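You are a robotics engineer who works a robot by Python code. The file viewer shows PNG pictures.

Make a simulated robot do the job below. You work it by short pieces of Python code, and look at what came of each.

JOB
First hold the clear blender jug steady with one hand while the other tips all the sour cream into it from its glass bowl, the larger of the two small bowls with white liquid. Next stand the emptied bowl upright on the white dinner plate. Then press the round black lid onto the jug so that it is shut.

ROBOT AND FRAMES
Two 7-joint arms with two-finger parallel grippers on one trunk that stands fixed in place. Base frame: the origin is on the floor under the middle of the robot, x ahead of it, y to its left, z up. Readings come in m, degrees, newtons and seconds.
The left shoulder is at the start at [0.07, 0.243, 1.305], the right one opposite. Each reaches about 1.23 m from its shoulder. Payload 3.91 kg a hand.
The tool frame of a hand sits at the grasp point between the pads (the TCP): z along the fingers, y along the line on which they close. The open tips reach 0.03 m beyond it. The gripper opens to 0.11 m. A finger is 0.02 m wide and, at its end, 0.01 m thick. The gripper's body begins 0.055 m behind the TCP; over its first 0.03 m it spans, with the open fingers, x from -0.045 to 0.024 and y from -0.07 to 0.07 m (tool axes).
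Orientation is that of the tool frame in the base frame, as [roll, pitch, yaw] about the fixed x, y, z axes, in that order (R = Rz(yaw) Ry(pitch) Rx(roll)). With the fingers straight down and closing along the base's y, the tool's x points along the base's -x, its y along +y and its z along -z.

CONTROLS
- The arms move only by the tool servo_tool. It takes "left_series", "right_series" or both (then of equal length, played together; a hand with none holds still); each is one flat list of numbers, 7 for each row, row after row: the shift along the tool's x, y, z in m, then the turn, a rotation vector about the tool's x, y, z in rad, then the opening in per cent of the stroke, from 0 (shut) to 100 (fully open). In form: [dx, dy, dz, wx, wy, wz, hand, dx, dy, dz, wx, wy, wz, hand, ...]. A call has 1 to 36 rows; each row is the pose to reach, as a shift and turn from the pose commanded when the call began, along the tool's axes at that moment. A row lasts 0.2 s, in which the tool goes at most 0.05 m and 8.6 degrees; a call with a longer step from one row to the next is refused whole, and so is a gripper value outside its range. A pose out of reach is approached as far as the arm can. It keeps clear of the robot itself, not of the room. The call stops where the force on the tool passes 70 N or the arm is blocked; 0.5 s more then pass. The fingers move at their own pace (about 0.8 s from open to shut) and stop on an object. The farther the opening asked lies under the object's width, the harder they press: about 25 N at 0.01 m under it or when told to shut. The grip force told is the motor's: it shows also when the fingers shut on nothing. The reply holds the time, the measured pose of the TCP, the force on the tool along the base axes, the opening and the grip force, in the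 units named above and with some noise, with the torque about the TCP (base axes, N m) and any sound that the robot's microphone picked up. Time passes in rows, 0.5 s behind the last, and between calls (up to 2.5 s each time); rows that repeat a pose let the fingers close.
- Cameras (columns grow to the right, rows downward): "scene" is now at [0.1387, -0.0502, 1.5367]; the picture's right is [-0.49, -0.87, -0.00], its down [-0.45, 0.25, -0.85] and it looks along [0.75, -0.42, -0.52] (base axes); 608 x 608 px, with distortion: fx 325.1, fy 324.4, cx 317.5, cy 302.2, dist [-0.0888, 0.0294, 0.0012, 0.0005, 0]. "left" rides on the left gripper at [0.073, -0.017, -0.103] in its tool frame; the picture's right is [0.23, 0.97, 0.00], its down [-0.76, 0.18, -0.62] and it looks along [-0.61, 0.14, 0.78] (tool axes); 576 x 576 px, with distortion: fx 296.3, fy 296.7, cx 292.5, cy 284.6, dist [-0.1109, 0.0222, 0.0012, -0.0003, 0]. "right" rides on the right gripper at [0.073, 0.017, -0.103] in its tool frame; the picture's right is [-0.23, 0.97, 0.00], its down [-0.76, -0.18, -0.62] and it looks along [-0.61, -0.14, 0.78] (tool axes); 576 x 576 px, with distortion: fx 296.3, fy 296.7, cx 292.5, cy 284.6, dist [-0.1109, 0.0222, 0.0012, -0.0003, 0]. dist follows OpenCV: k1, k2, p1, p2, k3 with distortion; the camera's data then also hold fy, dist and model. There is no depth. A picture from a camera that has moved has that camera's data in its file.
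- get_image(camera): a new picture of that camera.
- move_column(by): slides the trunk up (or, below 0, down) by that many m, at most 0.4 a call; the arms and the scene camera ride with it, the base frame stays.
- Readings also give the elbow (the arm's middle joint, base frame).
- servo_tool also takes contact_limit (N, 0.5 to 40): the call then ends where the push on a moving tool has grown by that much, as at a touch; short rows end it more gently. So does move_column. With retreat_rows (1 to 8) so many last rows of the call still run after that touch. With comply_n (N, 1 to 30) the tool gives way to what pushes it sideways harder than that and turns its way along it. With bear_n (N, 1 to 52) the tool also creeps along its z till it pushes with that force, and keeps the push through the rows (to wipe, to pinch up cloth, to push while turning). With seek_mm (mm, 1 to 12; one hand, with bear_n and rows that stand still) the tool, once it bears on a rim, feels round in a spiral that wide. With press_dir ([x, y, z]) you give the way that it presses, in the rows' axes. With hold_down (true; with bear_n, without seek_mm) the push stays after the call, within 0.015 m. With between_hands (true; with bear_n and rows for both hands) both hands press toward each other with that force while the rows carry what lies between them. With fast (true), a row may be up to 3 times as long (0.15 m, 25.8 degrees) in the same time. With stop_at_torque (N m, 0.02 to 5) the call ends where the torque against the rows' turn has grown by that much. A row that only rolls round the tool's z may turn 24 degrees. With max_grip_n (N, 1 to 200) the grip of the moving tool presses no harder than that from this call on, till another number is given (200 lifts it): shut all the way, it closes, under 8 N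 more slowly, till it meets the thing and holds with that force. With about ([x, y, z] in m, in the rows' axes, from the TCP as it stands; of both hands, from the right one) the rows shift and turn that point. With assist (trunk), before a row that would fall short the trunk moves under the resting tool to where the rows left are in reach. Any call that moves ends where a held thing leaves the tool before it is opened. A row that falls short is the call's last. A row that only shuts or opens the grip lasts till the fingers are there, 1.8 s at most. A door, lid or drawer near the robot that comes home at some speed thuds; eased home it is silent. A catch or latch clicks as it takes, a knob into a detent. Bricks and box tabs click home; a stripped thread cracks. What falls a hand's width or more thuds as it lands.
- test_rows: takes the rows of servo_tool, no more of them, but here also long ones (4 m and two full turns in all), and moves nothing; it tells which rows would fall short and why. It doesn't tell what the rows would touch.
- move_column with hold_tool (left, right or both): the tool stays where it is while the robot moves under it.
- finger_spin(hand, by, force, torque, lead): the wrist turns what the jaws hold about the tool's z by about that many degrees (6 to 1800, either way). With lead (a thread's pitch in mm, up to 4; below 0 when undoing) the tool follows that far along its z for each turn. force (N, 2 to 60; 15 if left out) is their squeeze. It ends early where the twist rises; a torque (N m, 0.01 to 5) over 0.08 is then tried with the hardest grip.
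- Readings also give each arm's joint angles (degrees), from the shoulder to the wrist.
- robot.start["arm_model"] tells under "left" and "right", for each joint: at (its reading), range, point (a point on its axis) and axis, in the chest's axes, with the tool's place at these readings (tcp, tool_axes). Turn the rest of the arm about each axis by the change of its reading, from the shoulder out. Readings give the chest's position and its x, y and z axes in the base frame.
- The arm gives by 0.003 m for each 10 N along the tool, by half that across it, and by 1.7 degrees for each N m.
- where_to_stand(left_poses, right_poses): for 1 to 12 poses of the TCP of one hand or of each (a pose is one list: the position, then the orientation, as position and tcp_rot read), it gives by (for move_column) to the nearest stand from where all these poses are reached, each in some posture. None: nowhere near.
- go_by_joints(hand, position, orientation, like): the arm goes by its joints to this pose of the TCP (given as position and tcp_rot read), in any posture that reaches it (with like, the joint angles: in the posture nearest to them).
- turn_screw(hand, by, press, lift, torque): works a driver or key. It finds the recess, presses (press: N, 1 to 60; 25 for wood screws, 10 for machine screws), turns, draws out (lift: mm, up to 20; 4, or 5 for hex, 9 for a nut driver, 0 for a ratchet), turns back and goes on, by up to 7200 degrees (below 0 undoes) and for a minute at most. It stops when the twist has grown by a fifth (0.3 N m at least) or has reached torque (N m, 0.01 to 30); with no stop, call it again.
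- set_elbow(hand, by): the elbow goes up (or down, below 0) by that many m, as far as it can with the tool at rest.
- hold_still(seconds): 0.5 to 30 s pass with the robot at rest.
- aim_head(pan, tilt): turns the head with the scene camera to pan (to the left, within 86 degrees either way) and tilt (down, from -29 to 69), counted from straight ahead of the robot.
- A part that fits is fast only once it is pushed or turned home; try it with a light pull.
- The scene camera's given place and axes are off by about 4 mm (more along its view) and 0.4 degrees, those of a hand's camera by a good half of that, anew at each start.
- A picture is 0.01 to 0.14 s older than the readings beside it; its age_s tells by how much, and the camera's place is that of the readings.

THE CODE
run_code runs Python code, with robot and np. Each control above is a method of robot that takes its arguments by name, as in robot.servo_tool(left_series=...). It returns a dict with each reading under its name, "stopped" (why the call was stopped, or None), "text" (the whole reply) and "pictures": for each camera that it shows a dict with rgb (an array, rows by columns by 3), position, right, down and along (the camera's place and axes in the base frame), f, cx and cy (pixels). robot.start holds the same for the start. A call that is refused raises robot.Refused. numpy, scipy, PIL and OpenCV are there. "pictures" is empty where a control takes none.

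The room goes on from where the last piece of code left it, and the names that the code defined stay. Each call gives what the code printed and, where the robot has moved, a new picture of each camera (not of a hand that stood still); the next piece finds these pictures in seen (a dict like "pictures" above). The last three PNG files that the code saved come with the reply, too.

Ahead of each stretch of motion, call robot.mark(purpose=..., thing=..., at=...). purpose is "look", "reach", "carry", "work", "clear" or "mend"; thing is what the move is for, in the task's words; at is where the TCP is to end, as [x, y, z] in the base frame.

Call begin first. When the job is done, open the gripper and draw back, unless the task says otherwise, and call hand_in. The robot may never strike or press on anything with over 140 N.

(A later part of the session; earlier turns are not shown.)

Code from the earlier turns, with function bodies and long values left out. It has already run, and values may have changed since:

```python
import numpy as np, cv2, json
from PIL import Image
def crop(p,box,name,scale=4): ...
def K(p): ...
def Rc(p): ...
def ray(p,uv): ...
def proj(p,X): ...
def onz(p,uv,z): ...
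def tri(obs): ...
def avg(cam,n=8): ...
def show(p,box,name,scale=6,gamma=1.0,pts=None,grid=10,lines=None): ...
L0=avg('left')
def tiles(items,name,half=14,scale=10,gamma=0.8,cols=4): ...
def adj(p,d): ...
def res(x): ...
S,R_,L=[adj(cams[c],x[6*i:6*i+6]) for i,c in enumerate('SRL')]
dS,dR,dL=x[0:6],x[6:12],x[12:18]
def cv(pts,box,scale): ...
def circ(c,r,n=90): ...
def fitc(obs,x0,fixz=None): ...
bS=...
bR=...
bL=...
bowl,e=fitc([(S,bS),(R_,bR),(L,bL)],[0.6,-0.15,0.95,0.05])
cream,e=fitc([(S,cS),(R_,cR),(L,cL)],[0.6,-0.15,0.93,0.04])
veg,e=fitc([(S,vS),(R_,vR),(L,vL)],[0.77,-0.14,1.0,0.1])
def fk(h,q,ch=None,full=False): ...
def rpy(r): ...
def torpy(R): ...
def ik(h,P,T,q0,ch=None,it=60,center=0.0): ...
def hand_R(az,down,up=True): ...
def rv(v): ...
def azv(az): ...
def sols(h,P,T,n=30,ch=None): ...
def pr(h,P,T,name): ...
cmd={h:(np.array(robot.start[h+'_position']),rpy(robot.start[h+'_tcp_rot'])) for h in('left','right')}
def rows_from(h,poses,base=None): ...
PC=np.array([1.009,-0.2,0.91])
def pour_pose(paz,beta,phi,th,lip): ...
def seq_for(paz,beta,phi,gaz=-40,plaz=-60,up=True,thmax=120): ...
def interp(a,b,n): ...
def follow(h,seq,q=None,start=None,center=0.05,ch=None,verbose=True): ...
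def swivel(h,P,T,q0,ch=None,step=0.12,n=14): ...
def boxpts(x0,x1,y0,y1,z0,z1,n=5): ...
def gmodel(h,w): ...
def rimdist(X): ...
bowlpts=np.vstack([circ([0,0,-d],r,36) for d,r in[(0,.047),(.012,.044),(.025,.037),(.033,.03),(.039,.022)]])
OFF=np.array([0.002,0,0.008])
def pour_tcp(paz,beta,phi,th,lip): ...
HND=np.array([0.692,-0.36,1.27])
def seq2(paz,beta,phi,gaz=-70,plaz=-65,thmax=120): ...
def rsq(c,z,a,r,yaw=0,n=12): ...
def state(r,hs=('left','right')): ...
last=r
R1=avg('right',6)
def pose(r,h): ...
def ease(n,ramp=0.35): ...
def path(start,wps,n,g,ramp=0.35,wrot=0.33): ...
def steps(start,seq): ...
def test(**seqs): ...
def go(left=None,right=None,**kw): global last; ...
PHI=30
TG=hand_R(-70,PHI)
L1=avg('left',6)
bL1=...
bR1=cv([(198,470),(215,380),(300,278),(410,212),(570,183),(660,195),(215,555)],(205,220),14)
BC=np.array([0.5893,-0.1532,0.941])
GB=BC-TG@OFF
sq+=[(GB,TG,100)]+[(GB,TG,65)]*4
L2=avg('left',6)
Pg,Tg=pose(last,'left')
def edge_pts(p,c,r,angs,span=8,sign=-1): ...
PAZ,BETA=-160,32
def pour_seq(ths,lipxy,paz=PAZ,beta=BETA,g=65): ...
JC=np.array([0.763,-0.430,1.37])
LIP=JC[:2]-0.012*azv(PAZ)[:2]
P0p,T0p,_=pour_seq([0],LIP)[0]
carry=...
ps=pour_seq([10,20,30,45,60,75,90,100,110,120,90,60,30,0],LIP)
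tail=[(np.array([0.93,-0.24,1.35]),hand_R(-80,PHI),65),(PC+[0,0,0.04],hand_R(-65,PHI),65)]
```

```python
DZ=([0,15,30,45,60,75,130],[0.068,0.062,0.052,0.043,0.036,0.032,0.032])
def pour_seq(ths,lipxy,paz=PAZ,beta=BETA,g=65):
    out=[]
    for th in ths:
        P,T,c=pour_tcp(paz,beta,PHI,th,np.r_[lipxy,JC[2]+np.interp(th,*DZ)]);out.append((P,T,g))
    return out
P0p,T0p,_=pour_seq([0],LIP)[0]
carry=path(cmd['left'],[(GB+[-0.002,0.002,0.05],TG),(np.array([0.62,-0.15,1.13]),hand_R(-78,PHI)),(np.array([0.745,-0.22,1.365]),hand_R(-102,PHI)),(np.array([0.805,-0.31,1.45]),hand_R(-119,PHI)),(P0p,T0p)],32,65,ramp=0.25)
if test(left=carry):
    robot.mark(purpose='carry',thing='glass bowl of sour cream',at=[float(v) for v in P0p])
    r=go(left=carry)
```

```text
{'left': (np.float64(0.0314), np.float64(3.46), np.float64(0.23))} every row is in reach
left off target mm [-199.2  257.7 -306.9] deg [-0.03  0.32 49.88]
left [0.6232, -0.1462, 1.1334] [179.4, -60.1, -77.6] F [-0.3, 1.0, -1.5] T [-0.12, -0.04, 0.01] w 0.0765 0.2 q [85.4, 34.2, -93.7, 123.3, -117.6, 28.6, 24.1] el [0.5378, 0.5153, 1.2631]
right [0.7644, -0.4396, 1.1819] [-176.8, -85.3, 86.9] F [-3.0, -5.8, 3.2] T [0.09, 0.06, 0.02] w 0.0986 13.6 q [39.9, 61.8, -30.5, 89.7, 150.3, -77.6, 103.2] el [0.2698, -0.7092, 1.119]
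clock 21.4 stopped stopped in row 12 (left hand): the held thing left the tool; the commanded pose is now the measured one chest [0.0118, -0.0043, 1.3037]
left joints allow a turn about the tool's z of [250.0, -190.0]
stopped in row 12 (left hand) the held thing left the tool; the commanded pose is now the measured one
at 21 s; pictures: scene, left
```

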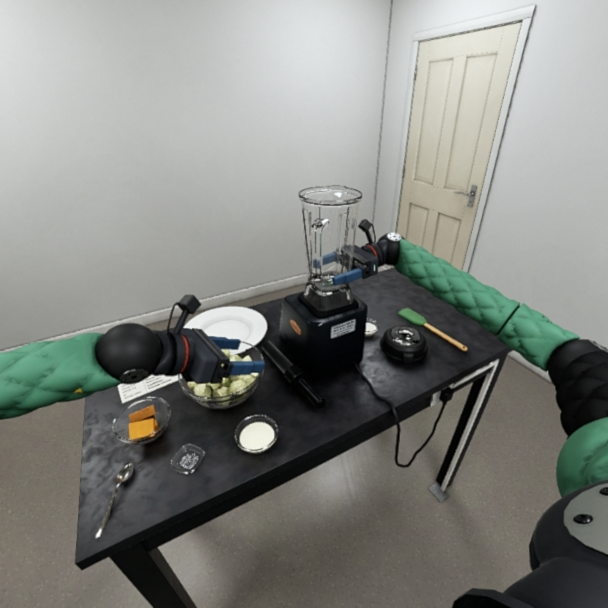

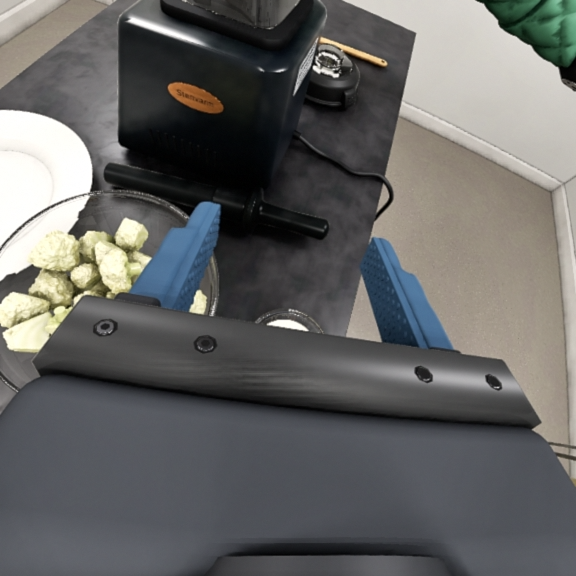

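```python
print(last['text'])
S3=avg('scene',8);L3=avg('left',6);Sa=adj(S3,dS)
show(Sa,(205,385,305,480),'a.png',10,gamma=0.6,lines=[proj(Sa,circ(bowl[:3],bowl[3])),proj(Sa,circ(cream[:3],cream[3]))])
def padlines(p,P,T,w):
    out=[]
    for sy in(-1,1):
        for x in(-.01,0,.01): out.append(proj(p,P+np.c_[np.full(30,x),np.full(30,sy*w/2),np.linspace(-.028,.03,30)]@T.T))
    return out
show(L2,(150,170,430,360),'b.png',4.5,gamma=0.8,lines=padlines(L2,Pg,Tg,0.094),pts=proj(L2,Pg+np.array([[.002,-.046,.008],[.002,.046,.008]])@Tg.T))
show(L3,(220,280,360,350),'c.png',8,gamma=0.7,lines=[proj(L3,circ(BC,0.0455)),proj(L3,circ(BC-[0,0,0.0145],0.0365))])
```

```text
clock: 21.4
left_position: [0.6232, -0.1462, 1.1334]
left_tcp_rot: [179.4, -60.1, -77.6]
left_contact_force: [-0.3, 1.0, -1.5]
left_wrist_torque: [-0.12, -0.04, 0.01]
left_gripper_width: 0.0765
left_gripper_force: 0.2
left_joint angles: [85.4, 34.2, -93.7, 123.3, -117.6, 28.6, 24.1]
left_elbow: [0.5378, 0.5153, 1.2631]
right_position: [0.7644, -0.4396, 1.1819]
right_tcp_rot: [-176.8, -85.3, 86.9]
right_contact_force: [-3.0, -5.8, 3.2]
right_wrist_torque: [0.09, 0.06, 0.02]
right_gripper_width: 0.0986
right_gripper_force: 13.6
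right_joint angles: [39.9, 61.8, -30.5, 89.7, 150.3, -77.6, 103.2]
right_elbow: [0.2698, -0.7092, 1.119]
left joints allow a turn about the tool's z of: [250.0, -190.0]
trunk travel left (down, up): [-0.751, 0.189]
chest position: [0.0118, -0.0043, 1.3037]
chest axes: [[1.0, -0.0001, -0.0087], [0.0001, 1.0, 0.0028], [0.0087, -0.0028, 1.0]]
head pan, tilt: [-29.1, 30.9]
stopped in row 12 (left hand): the held thing left the tool; the commanded pose is now the measured one
at 21 s; pictures: a.png, b.png, c.png
```

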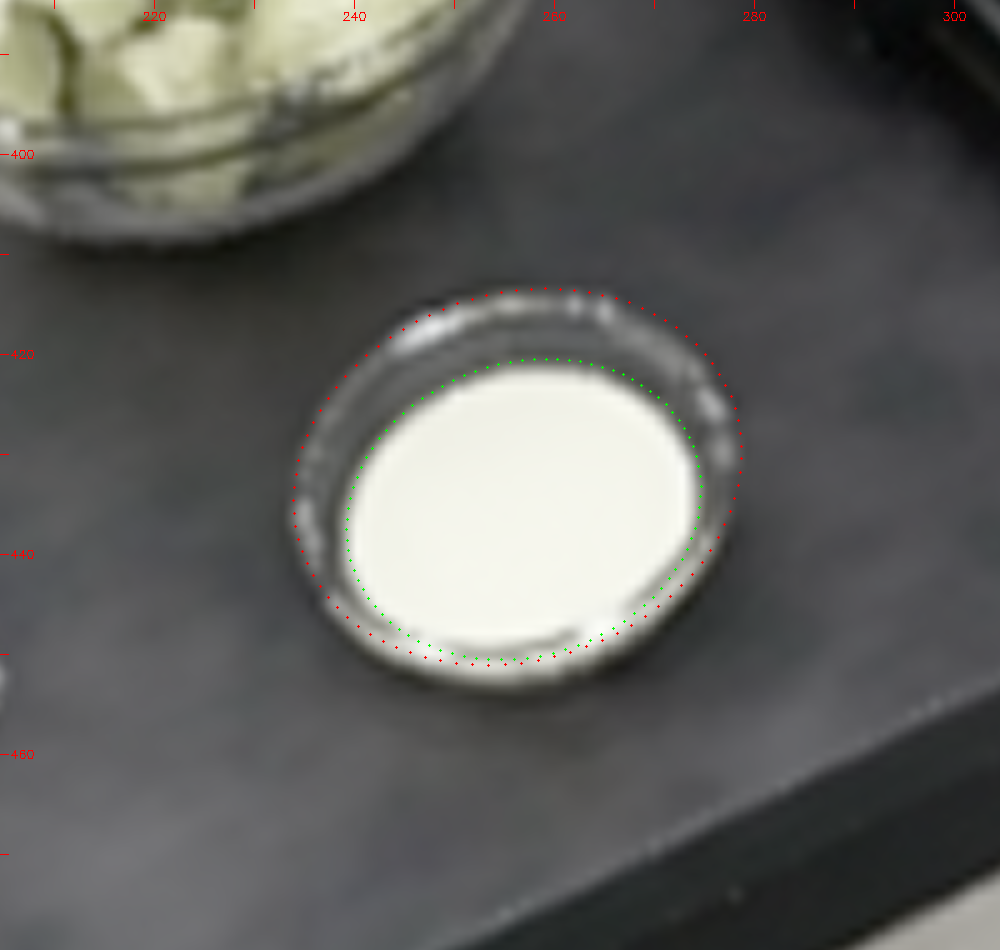

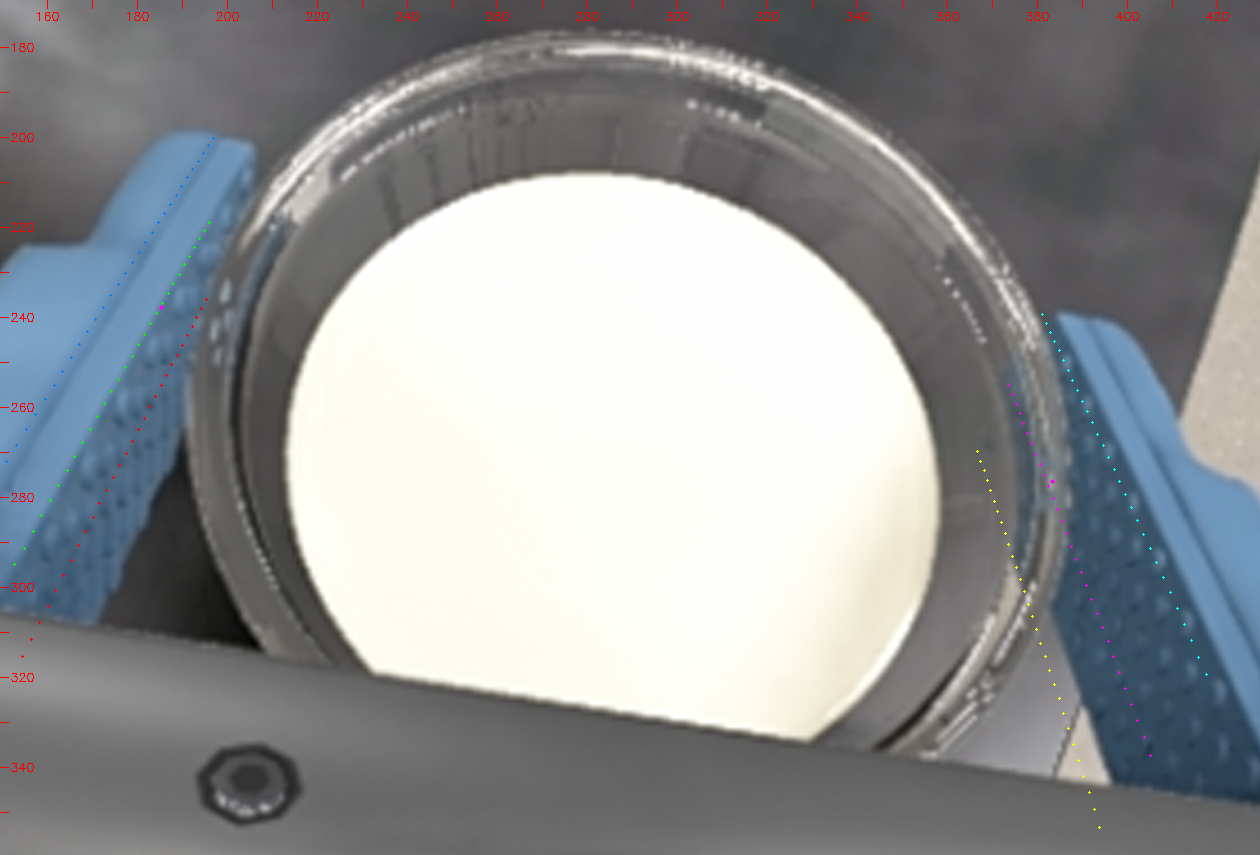

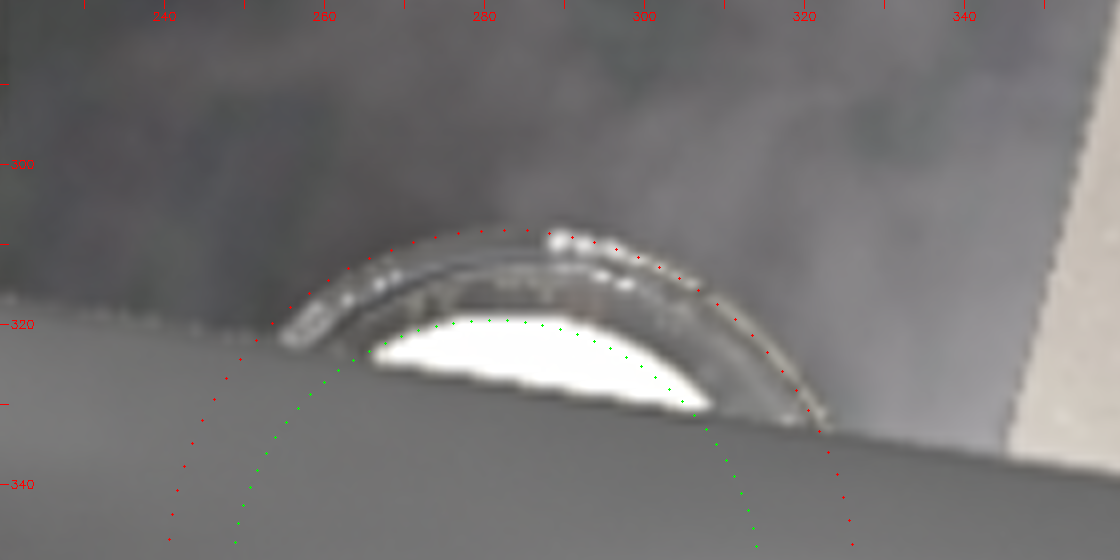

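```python
bL2=cv([(96,430),(112,345),(150,270),(220,185),(320,112),(420,80),(500,73),(600,88),(720,135),(830,215),(915,320),(965,430),(980,530),(965,640),(925,720),(860,790),(110,560),(140,645)],(170,160),4.5)
bL3=cv([(280,338),(340,282),(420,243),(510,227),(600,232),(700,272),(780,342),(832,420)],(220,280),8)
print('L1L2L3',*fitc([(L1,bL1),(L2,bL2),(L3,bL3)],[0.589,-0.153,0.94,0.046]))
print('L1L2',*fitc([(L1,bL1),(L2,bL2)],[0.589,-0.153,0.94,0.046]))
for z in(0.935,0.938,0.941,0.944):
    f,e=fitc([(L2,bL2)],[0.589,-0.153,z,0.046],fixz=z);print(f,e,'in tool',Tg.T@(f[:3]-Pg))
# pad corners seen in L2, on the pad planes
for uv,y in[((206,201),-.045),((169,308),-.045),((190,268),-.045),((384,239),.045),((383,303),.045),((397,344),.045)]:
    o=Tg.T@(L2['position']-Pg);d=Tg.T@ray(L2,uv);print(uv,o+d*(y+0.0012-o[1])/d[1])
show(L3,(150,190,460,360),'a.png',4,gamma=0.8)
```

```text
L1L2L3 [ 0.5881 -0.1548  0.9406  0.0457] 1.0587691027510602
L1L2 [ 0.5883 -0.1564  0.9381  0.0466] 1.0399360808974152
[ 0.5883 -0.1582  0.935   0.0477] 0.7753429229066999 in tool [-0.0016  0.0038  0.015 ]
[ 0.5881 -0.1565  0.938   0.0466] 0.77534292421611 in tool [0.0002 0.0033 0.0121]
[ 0.588  -0.1549  0.941   0.0454] 0.7753428707238276 in tool [0.0021 0.0029 0.0093]
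[ 0.5879 -0.1533  0.944   0.0443] 0.7753428629778227 in tool [0.0039 0.0024 0.0064]
(206, 201) [ 0.008  -0.0438  0.0354]
(169, 308) [-0.0116 -0.0438 -0.0216]
(190, 268) [-0.0144 -0.0438  0.0087]
(384, 239) [0.0128 0.0462 0.0254]
(383, 303) [-0.0051  0.0462 -0.0029]
(397, 344) [-0.0051  0.0462 -0.0272]
at 21 s; pictures: a.png
```

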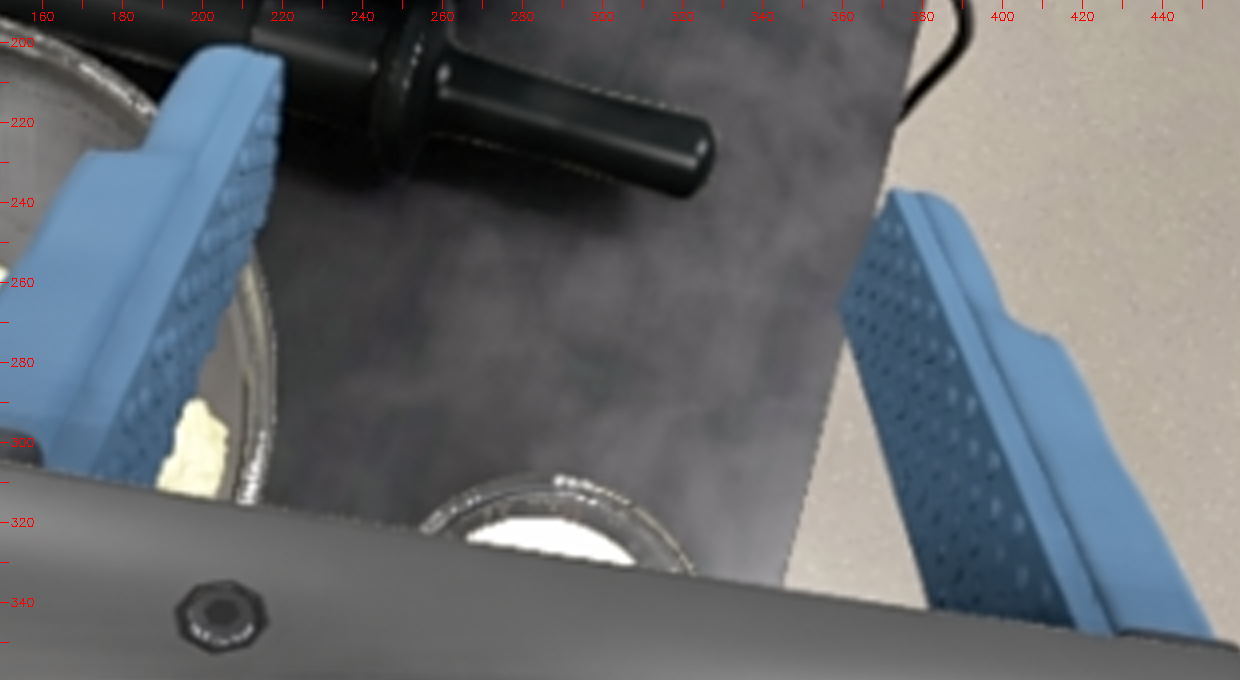

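```python
OFF=np.array([0.0045,0,0.007])
BC=np.array([0.5905,-0.1543,0.940]);GB=BC-TG@OFF;print(GB)
n=11
sq=path(cmd['left'],[(GB-0.03*TG[:,2]+[0,0,0.05],TG),(GB-0.012*TG[:,2]+[0,0,0.01],TG),(GB,TG)],n,100)
sq+=[(GB,TG,100)]+[(GB,TG,0)]*4
sq+=path((GB,TG),[(GB+[0,0,0.022],TG)],4,0)
if test(left=sq):
    robot.mark(purpose='mend',thing='glass bowl of sour cream',at=[float(v) for v in GB])
    r=go(left=sq,max_grip_n=200)
```

```text
[ 0.5877 -0.1465  0.9396]
{'left': (np.float64(0.0298), np.float64(2.18), np.float64(0.3))} every row is in reach
left off target mm [ 0.  -0.9  1.2] deg [-0.15 -0.16 -0.03]
left [0.5877, -0.1474, 0.9628] [-179.8, -60.2, -70.2] F [-0.4, 0.4, -1.0] T [-0.02, 0.06, -0.03] w 0.0899 25.5 q [62.5, 33.4, -90.9, 122.9, -150.1, 34.6, 37.0] el [0.4864, 0.506, 1.0886]
right [0.7643, -0.4395, 1.1819] [-176.9, -85.3, 86.9] F [-1.8, -1.5, -0.3] T [0.06, -0.06, -0.07] w 0.0985 13.6 q [39.9, 61.8, -30.5, 89.7, 150.3, -77.5, 103.3] el [0.2698, -0.7092, 1.119]
clock 26.3 stopped None chest [0.0111, -0.0051, 1.3055]
left joints allow a turn about the tool's z of [230.0, -200.0]
at 26 s; pictures: scene, left
```

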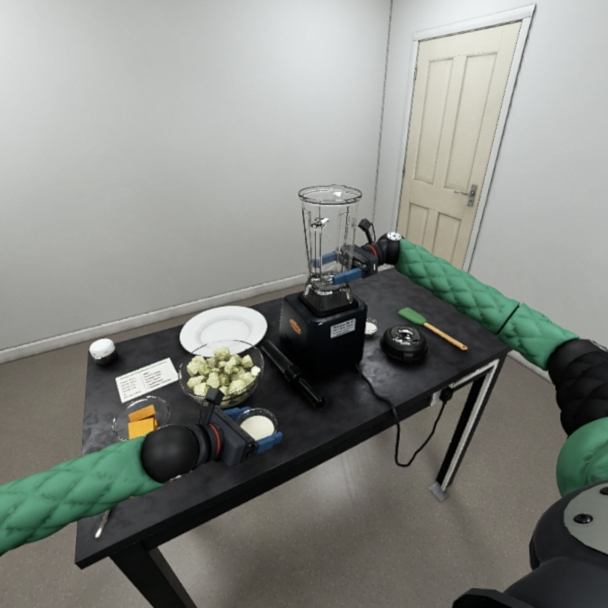

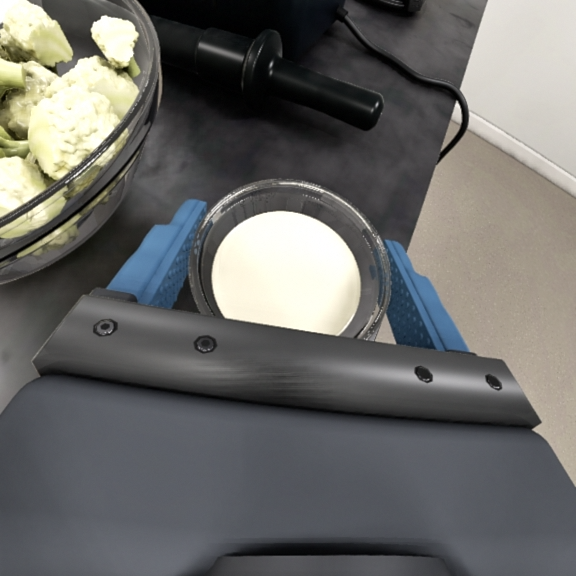

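```python
A=seen['left'];L4=avg('left',6);P4,T4=pose(last,'left')
def cream_fit(p,c0):
    pts=edge_pts(p,c0,0.0365,np.arange(-70-125,-70+126,10),span=10)
    return pts
c0=P4+T4@(OFF+[0,0.003,0.002])
for p in(A,L4):
    pts=cream_fit(p,c0-[0,0,0.014]);print(pts.mean(0),fitc([(p,pts)],[*c0[:2],c0[2]-0.014,0.0365],fixz=c0[2]-0.014))
rp=edge_pts(L4,c0,0.0457,np.arange(-70-60,-70+61,10),span=6)
show(L4,(170,160,430,360),'a.png',4.5,gamma=0.8,lines=[proj(L4,circ(c0,0.0457))],pts=np.vstack([pts,rp]))
print(c0)
```

```text
[290.778  248.3012] (array([ 0.5861, -0.1533,  0.9482,  0.0362]), np.float64(0.2802623104276801))
[290.7551 248.31  ] (array([ 0.5861, -0.1532,  0.9482,  0.0363]), np.float64(0.240847416676536))
[ 0.5883 -0.1579  0.9622]
at 26 s; pictures: a.png
```

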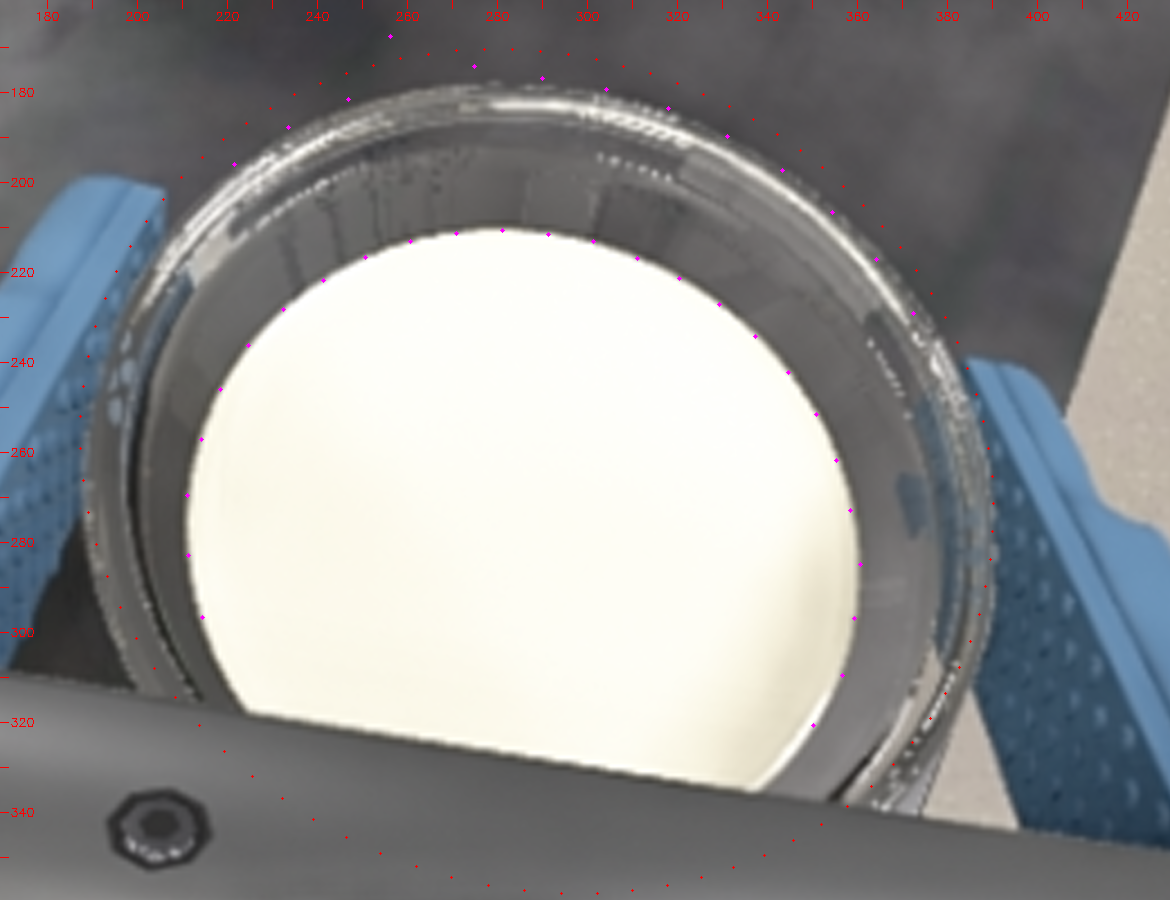

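```python
r=robot.hold_still(seconds=1.5);state(r);last=r
L5=avg('left',4);P5,T5=pose(last,'left')
pts=cream_fit(L5,c0-[0,0,0.014]);print(pts.mean(0),fitc([(L5,pts)],[*c0[:2],c0[2]-0.014,0.0365],fixz=c0[2]-0.014))
d=np.abs(L5['rgb']-L4['rgb']).mean(2);Image.fromarray(np.clip(d*6,0,255).astype(np.uint8)[150:370,160:430]).resize((810,660)).save('a.png')
```

```text
left [0.5876, -0.1474, 0.9628] [-179.7, -60.2, -70.2] F [-1.2, 1.0, -1.9] T [0.02, 0.01, -0.03] w 0.0899 24.7 q [62.4, 33.4, -90.9, 122.9, -150.2, 34.5, 37.0] el [0.4864, 0.506, 1.0886]
right [0.7643, -0.4395, 1.1819] [-176.9, -85.3, 86.9] F [-2.0, -2.7, 0.2] T [0.02, 0.02, 0.0] w 0.0985 13.4 q [39.9, 61.8, -30.5, 89.7, 150.3, -77.5, 103.2] el [0.2698, -0.7092, 1.119]
clock 27.8 stopped None chest [0.0112, -0.0051, 1.3055]
[290.7558 248.2326] (array([ 0.586 , -0.1532,  0.9482,  0.0362]), np.float64(0.20602099928194717))
at 28 s; pictures: scene, a.png
```

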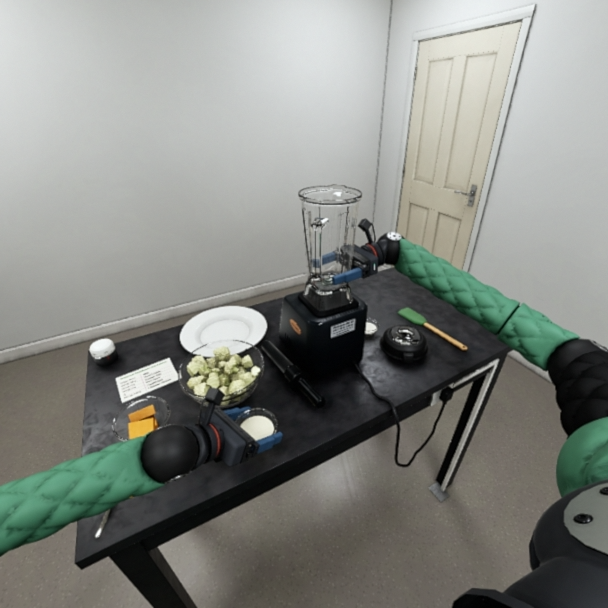

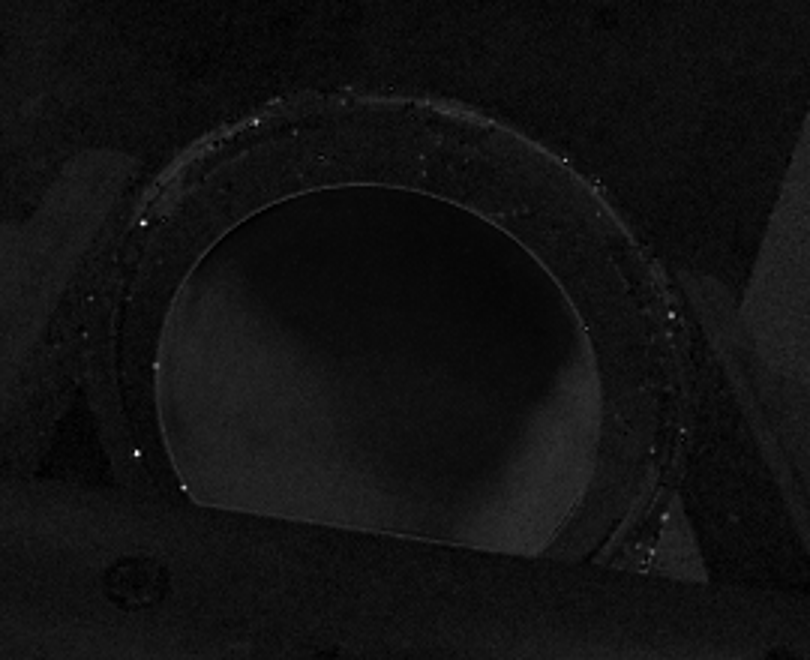

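```python
OFF=np.array([0.002,0,0.005])
P0p,T0p,_=pour_seq([0],LIP)[0]
carry=path(cmd['left'],[(GB+[-0.001,0.001,0.065],TG),(np.array([0.62,-0.15,1.13]),hand_R(-78,PHI)),(np.array([0.745,-0.22,1.365]),hand_R(-102,PHI)),(np.array([0.805,-0.31,1.45]),hand_R(-119,PHI)),(P0p,T0p)],32,0,ramp=0.25)
ps=pour_seq([10,20,30,45,60,75,90,100,110,120,90,60,30,0],LIP,g=0)
t=robot.test_rows(left_series=rows_from('left',carry[1::2]+ps+tail))['text'];print(t)
if test(left=carry) and 'every row' in t:
    robot.mark(purpose='carry',thing='glass bowl of sour cream',at=[float(v) for v in P0p])
    r=go(left=carry)
```

```text
every row is in reach
{'left': (np.float64(0.0303), np.float64(3.39), np.float64(0.22))} every row is in reach
left off target mm [-2.9  0.8  1.9] deg [ 0. -0.  0.]
left [0.8179, -0.4052, 1.4407] [-180.0, -60.0, -128.0] F [0.2, -0.1, -1.4] T [0.01, 0.01, 0.0] w 0.0899 25.1 q [98.3, -13.4, -67.7, 38.6, -43.9, 87.7, -67.4] el [0.5825, 0.0838, 1.3941]
right [0.7642, -0.4396, 1.1819] [-176.9, -85.3, 86.9] F [1.0, 1.1, 0.2] T [0.06, -0.09, -0.08] w 0.0985 13.3 q [40.0, 62.0, -30.4, 90.5, 150.2, -77.1, 103.6] el [0.2668, -0.7106, 1.1179]
clock 35.4 stopped None chest [0.0135, -0.0083, 1.3016]
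left joints allow a turn about the tool's z of [100.0, -250.0]
at 35 s; pictures: scene, left
```

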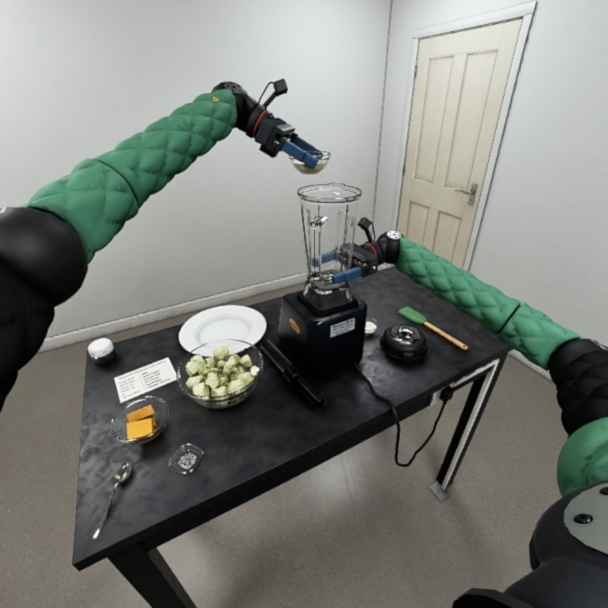

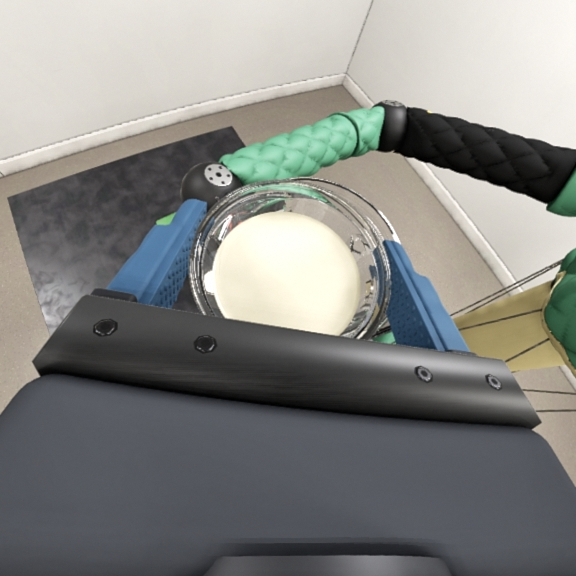

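```python
S6=avg('scene',6);L6=avg('left',6);Sa=adj(S6,dS);P6,T6=pose(last,'left');cb=P6+T6@OFF
show(Sa,(270,125,380,225),'a.png',10,gamma=0.9,lines=[proj(Sa,circ(JC,0.07)),proj(Sa,circ(cb,0.046))],pts=proj(Sa,[cb+0.046*azv(PAZ),JC]))
show(L6,(170,150,430,360),'b.png',4.5,gamma=1.2,lines=[proj(L6,circ(JC,0.07,180))],pts=proj(L6,[cb+0.046*azv(PAZ),JC]))
cmd['left']=pose(last,'left')
ths=115*ease(36,0.15);print(ths.round())
sq=pour_seq(ths,LIP,g=0)
d0=cmd['left'][0]-pour_seq([0],LIP)[0][0]
sq=[(p+d0*max(0,1-(i+1)/6),T,g) for i,(p,T,g) in enumerate(sq)]
test(left=sq)
print(robot.test_rows(left_series=rows_from('left',sq[1::2]+pour_seq([120,125,130],LIP,g=0)))['text'])
```

```text
[  0.   1.   2.   5.   9.  12.  16.  20.  24.  27.  31.  35.  39.  42.  46.  50.  54.  58.  61.  65.  69.  73.  76.  80.  84.  88.  91.  95.  99.
 103. 106. 110. 113. 114. 115. 115.]
{'left': (np.float64(0.0033), np.float64(3.76), np.float64(0.02))} every row is in reach
every row is in reach
at 35 s; pictures: scene, a.png, b.png
```

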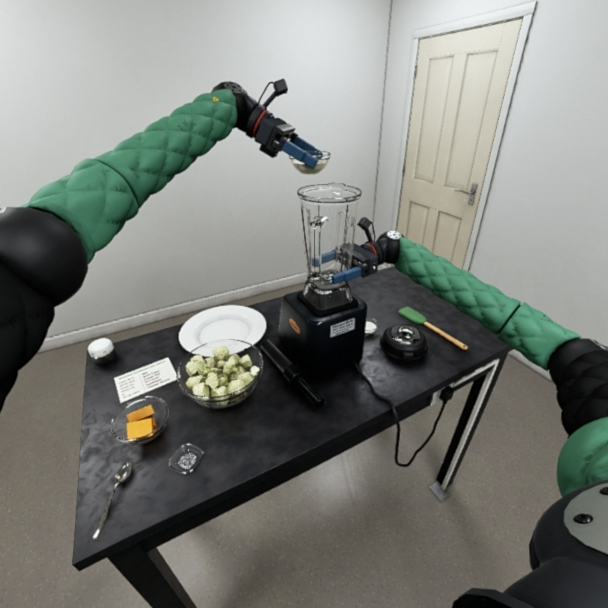

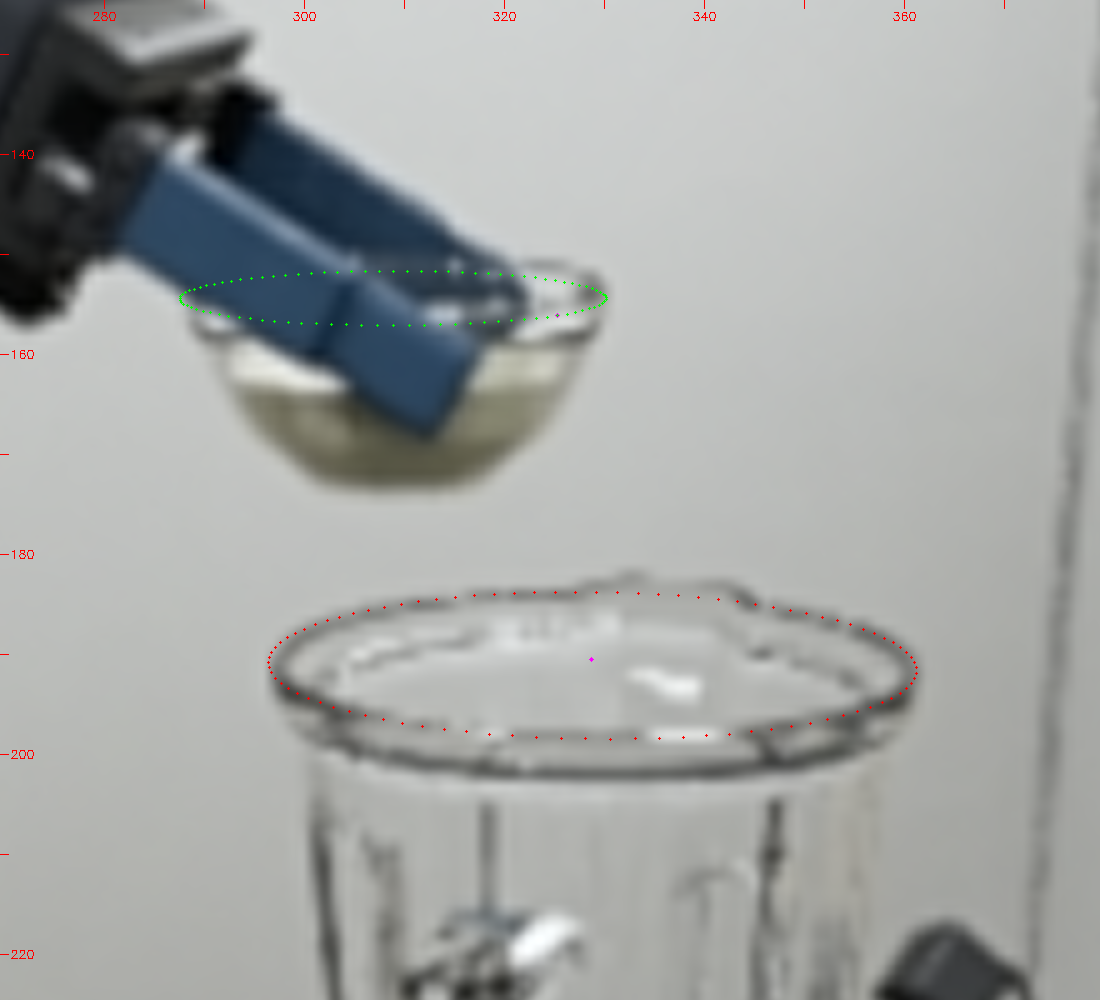

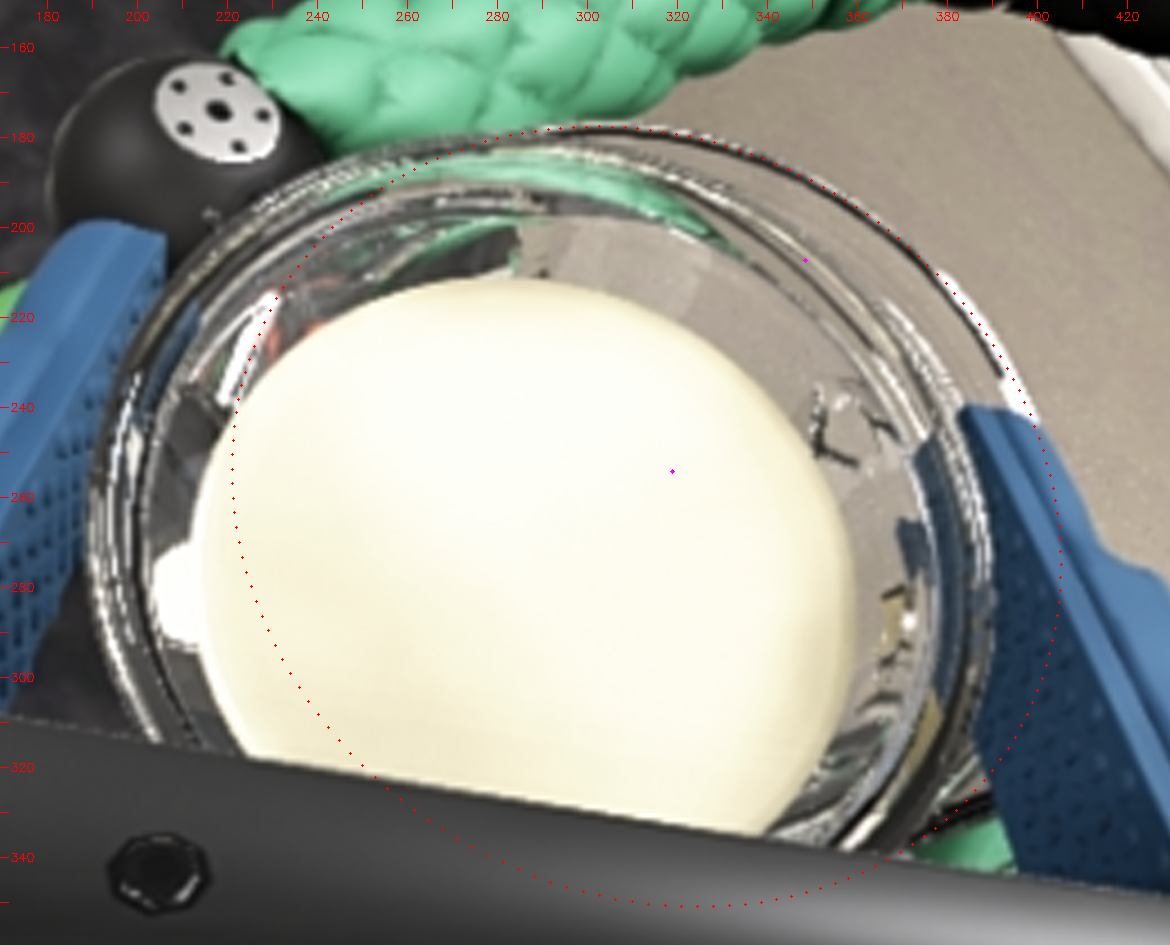

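```python
ths=60*ease(18,0.22)
sq=pour_seq(ths,LIP,g=0)
sq=[(p+d0*max(0,1-(i+1)/6),T,g) for i,(p,T,g) in enumerate(sq)]
if test(left=sq):
    robot.mark(purpose='work',thing='sour cream',at=[float(v) for v in pour_seq([115],LIP)[0][0]])
    r=go(left=sq)
    p=robot.get_image(camera='scene')['pictures']['scene'];show(p,(270,110,390,320),'a.png',5)
```

```text
{'left': (np.float64(0.0029), np.float64(4.27), np.float64(0.03))} every row is in reach
left off target mm [ 1.7 -1.9  0.8] deg [-0.03  0.01  0.3 ]
left [0.7981, -0.4167, 1.4509] [-152.6, -3.8, -144.3] F [1.1, -0.7, -1.9] T [-0.01, -0.01, -0.01] w 0.0899 25.1 q [114.1, -8.7, -87.3, 60.3, -73.8, 72.8, -71.5] el [0.5515, 0.1234, 1.5225]
right [0.7642, -0.4394, 1.1818] [-176.9, -85.3, 86.9] F [-0.8, -2.1, -0.2] T [0.07, 0.02, 0.04] w 0.0985 13.8 q [39.9, 61.8, -30.5, 90.3, 150.1, -77.1, 103.5] el [0.2696, -0.7096, 1.1222]
clock 39.2 stopped None chest [0.0128, -0.0096, 1.3065]
left joints allow a turn about the tool's z of [100.0, -260.0]
at 39 s; pictures: scene, left, a.png
```

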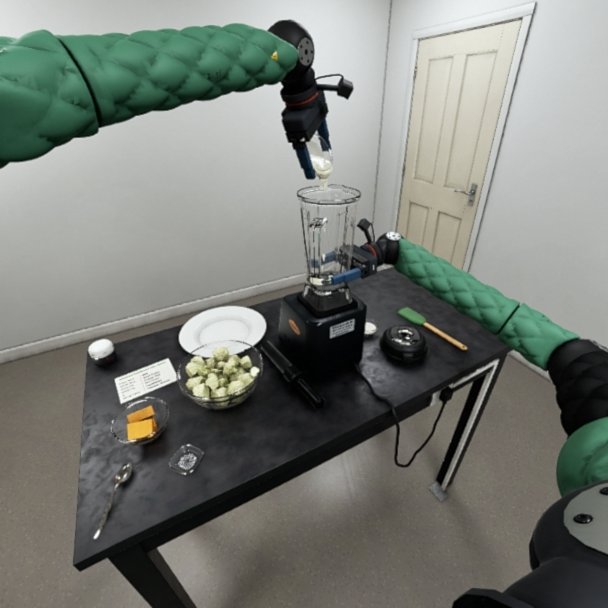

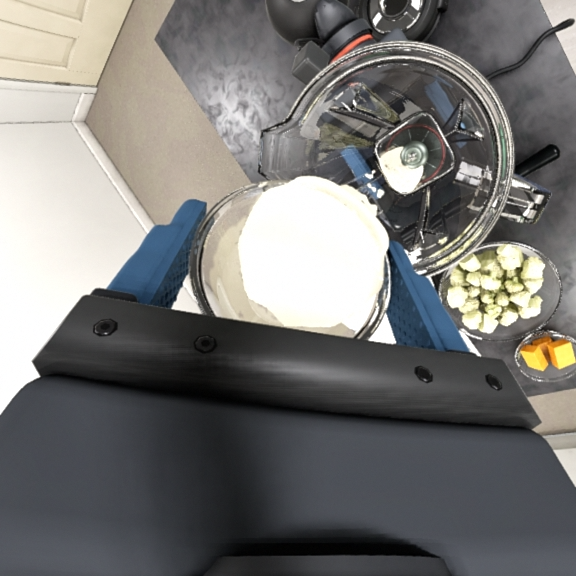

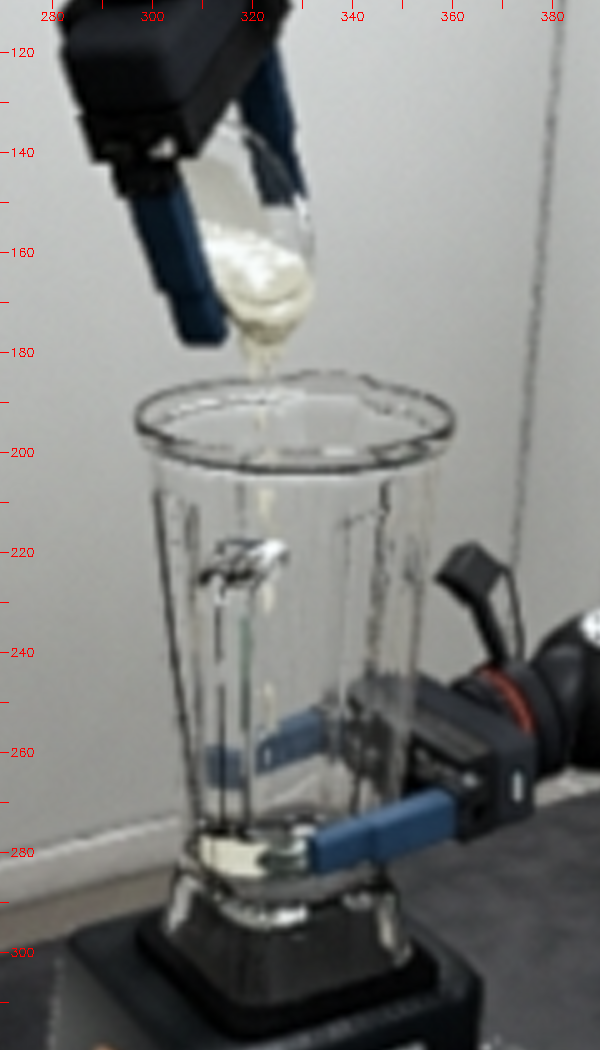

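```python
LJ1=seen['left'];PJ1=pose(last,'left')
L7=robot.get_image(camera='left')['pictures']['left']
show(L7,(180,20,560,350),'a.png',3.2,gamma=1.6,lines=[proj(L7,circ(JC,0.07,180))])
def pour_seq2(ths,betas,lips,paz=PAZ):
    return [(*pour_tcp(paz,b,PHI,th,np.r_[l,JC[2]+np.interp(th,*DZ)])[:2],0) for th,b,l in zip(ths,betas,lips)]
for bend in(24,18,12):
    s=ease(24,0.2);ths=60+60*s;sb=np.minimum(1,s*2.2)
    sq=pour_seq2(ths,BETA+(bend-BETA)*sb,LIP+np.outer(sb,azv(PAZ)[:2]*0.012));print(bend,end=' ');test(left=sq)
```

```text
24 {'left': (np.float64(0.0041), np.float64(3.26), np.float64(0.03))} every row is in reach
18 {'left': (np.float64(0.0042), np.float64(3.51), np.float64(0.03))} every row is in reach
12 {'left': (np.float64(0.0042), np.float64(3.88), np.float64(0.03))} every row is in reach
at 43 s; pictures: scene, a.png
```

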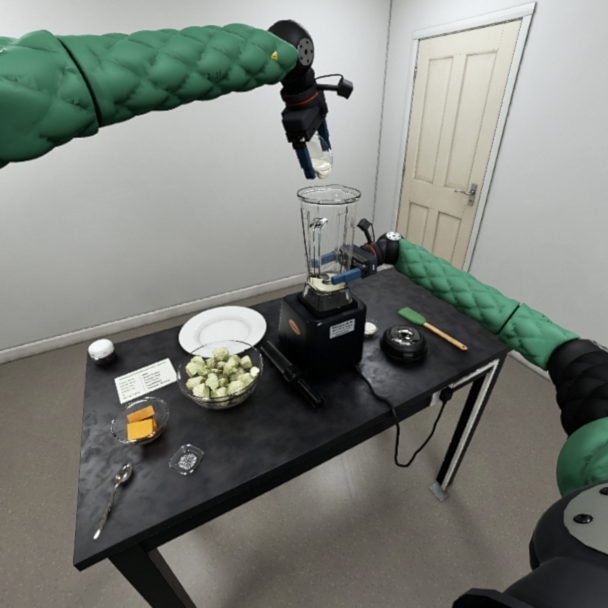

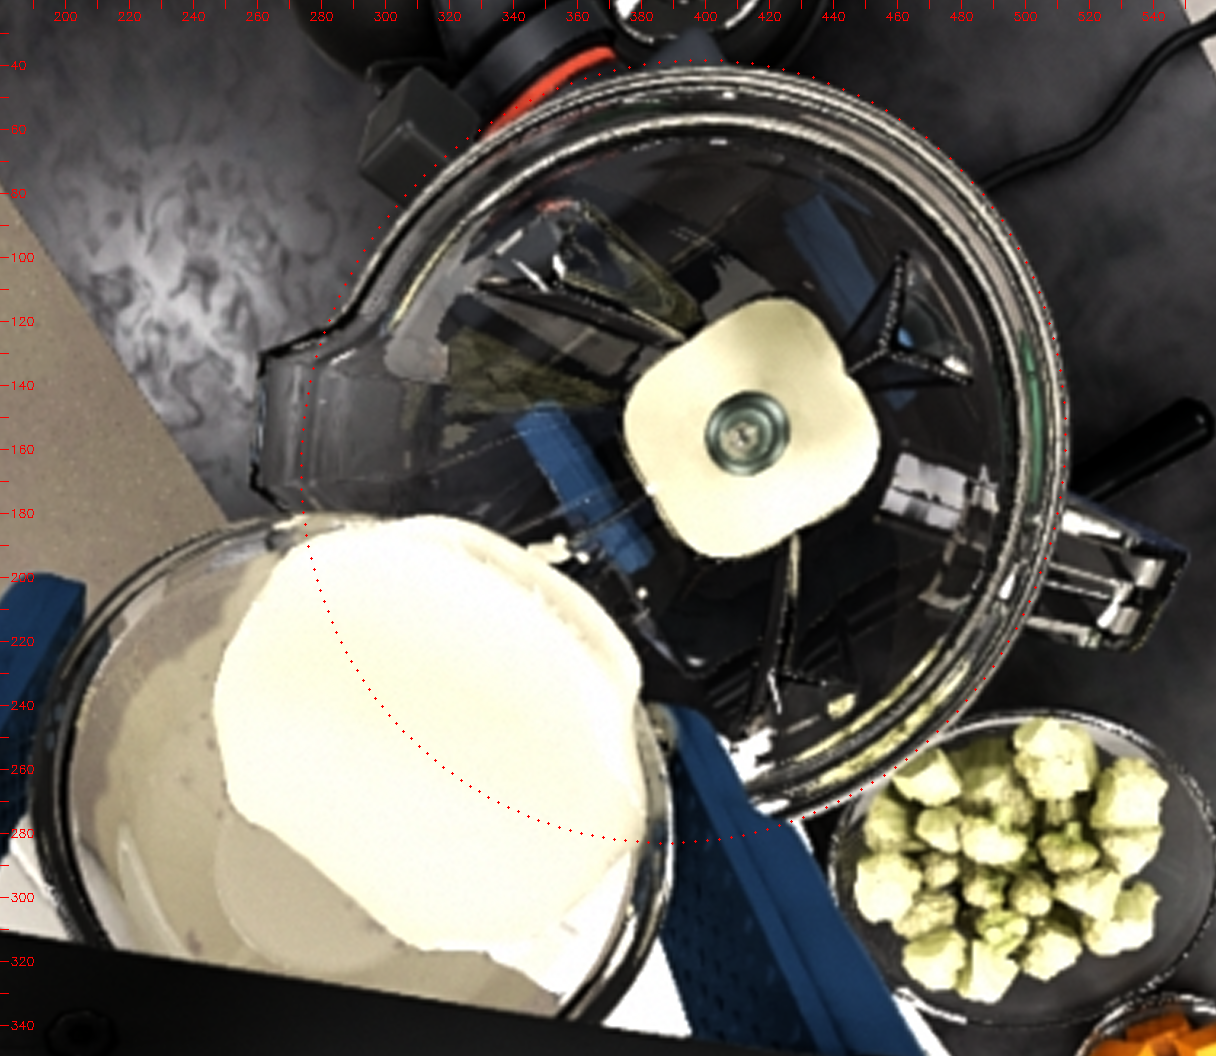

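```python
s=ease(26,0.2);ths=60+60*s;sb=np.minimum(1,s*2.5);B2=18;LIP2=LIP+azv(PAZ)[:2]*0.012
sq=pour_seq2(ths,BETA+(B2-BETA)*sb,LIP+np.outer(sb,azv(PAZ)[:2]*0.012))
if test(left=sq):
    robot.mark(purpose='work',thing='sour cream',at=[float(v) for v in sq[-1][0]])
    r=go(left=sq)
    p=robot.get_image(camera='scene')['pictures']['scene'];show(p,(270,110,410,320),'a.png',5)
```

```text
{'left': (np.float64(0.004), np.float64(3.34), np.float64(0.03))} every row is in reach
left off target mm [ 1.6 -1.3 -0.6] deg [-0.22 -0.23  0.02]
left [0.7394, -0.4387, 1.4452] [-149.4, 57.7, -142.7] F [-1.1, -0.2, -1.5] T [-0.02, 0.03, 0.0] w 0.0898 24.7 q [131.6, -17.5, -106.6, 75.6, -107.7, 77.9, -62.6] el [0.457, 0.0464, 1.6309]
right [0.7641, -0.4393, 1.1818] [-176.9, -85.3, 86.9] F [-1.6, -0.9, -1.2] T [-0.02, 0.05, -0.06] w 0.0985 13.6 q [40.1, 61.7, -30.6, 90.2, 149.9, -77.1, 103.7] el [0.2693, -0.7105, 1.1186]
clock 51.6 stopped None chest [0.0113, -0.0101, 1.304]
left joints allow a turn about the tool's z of [10.0, -260.0]
at 52 s; pictures: scene, left, a.png
```

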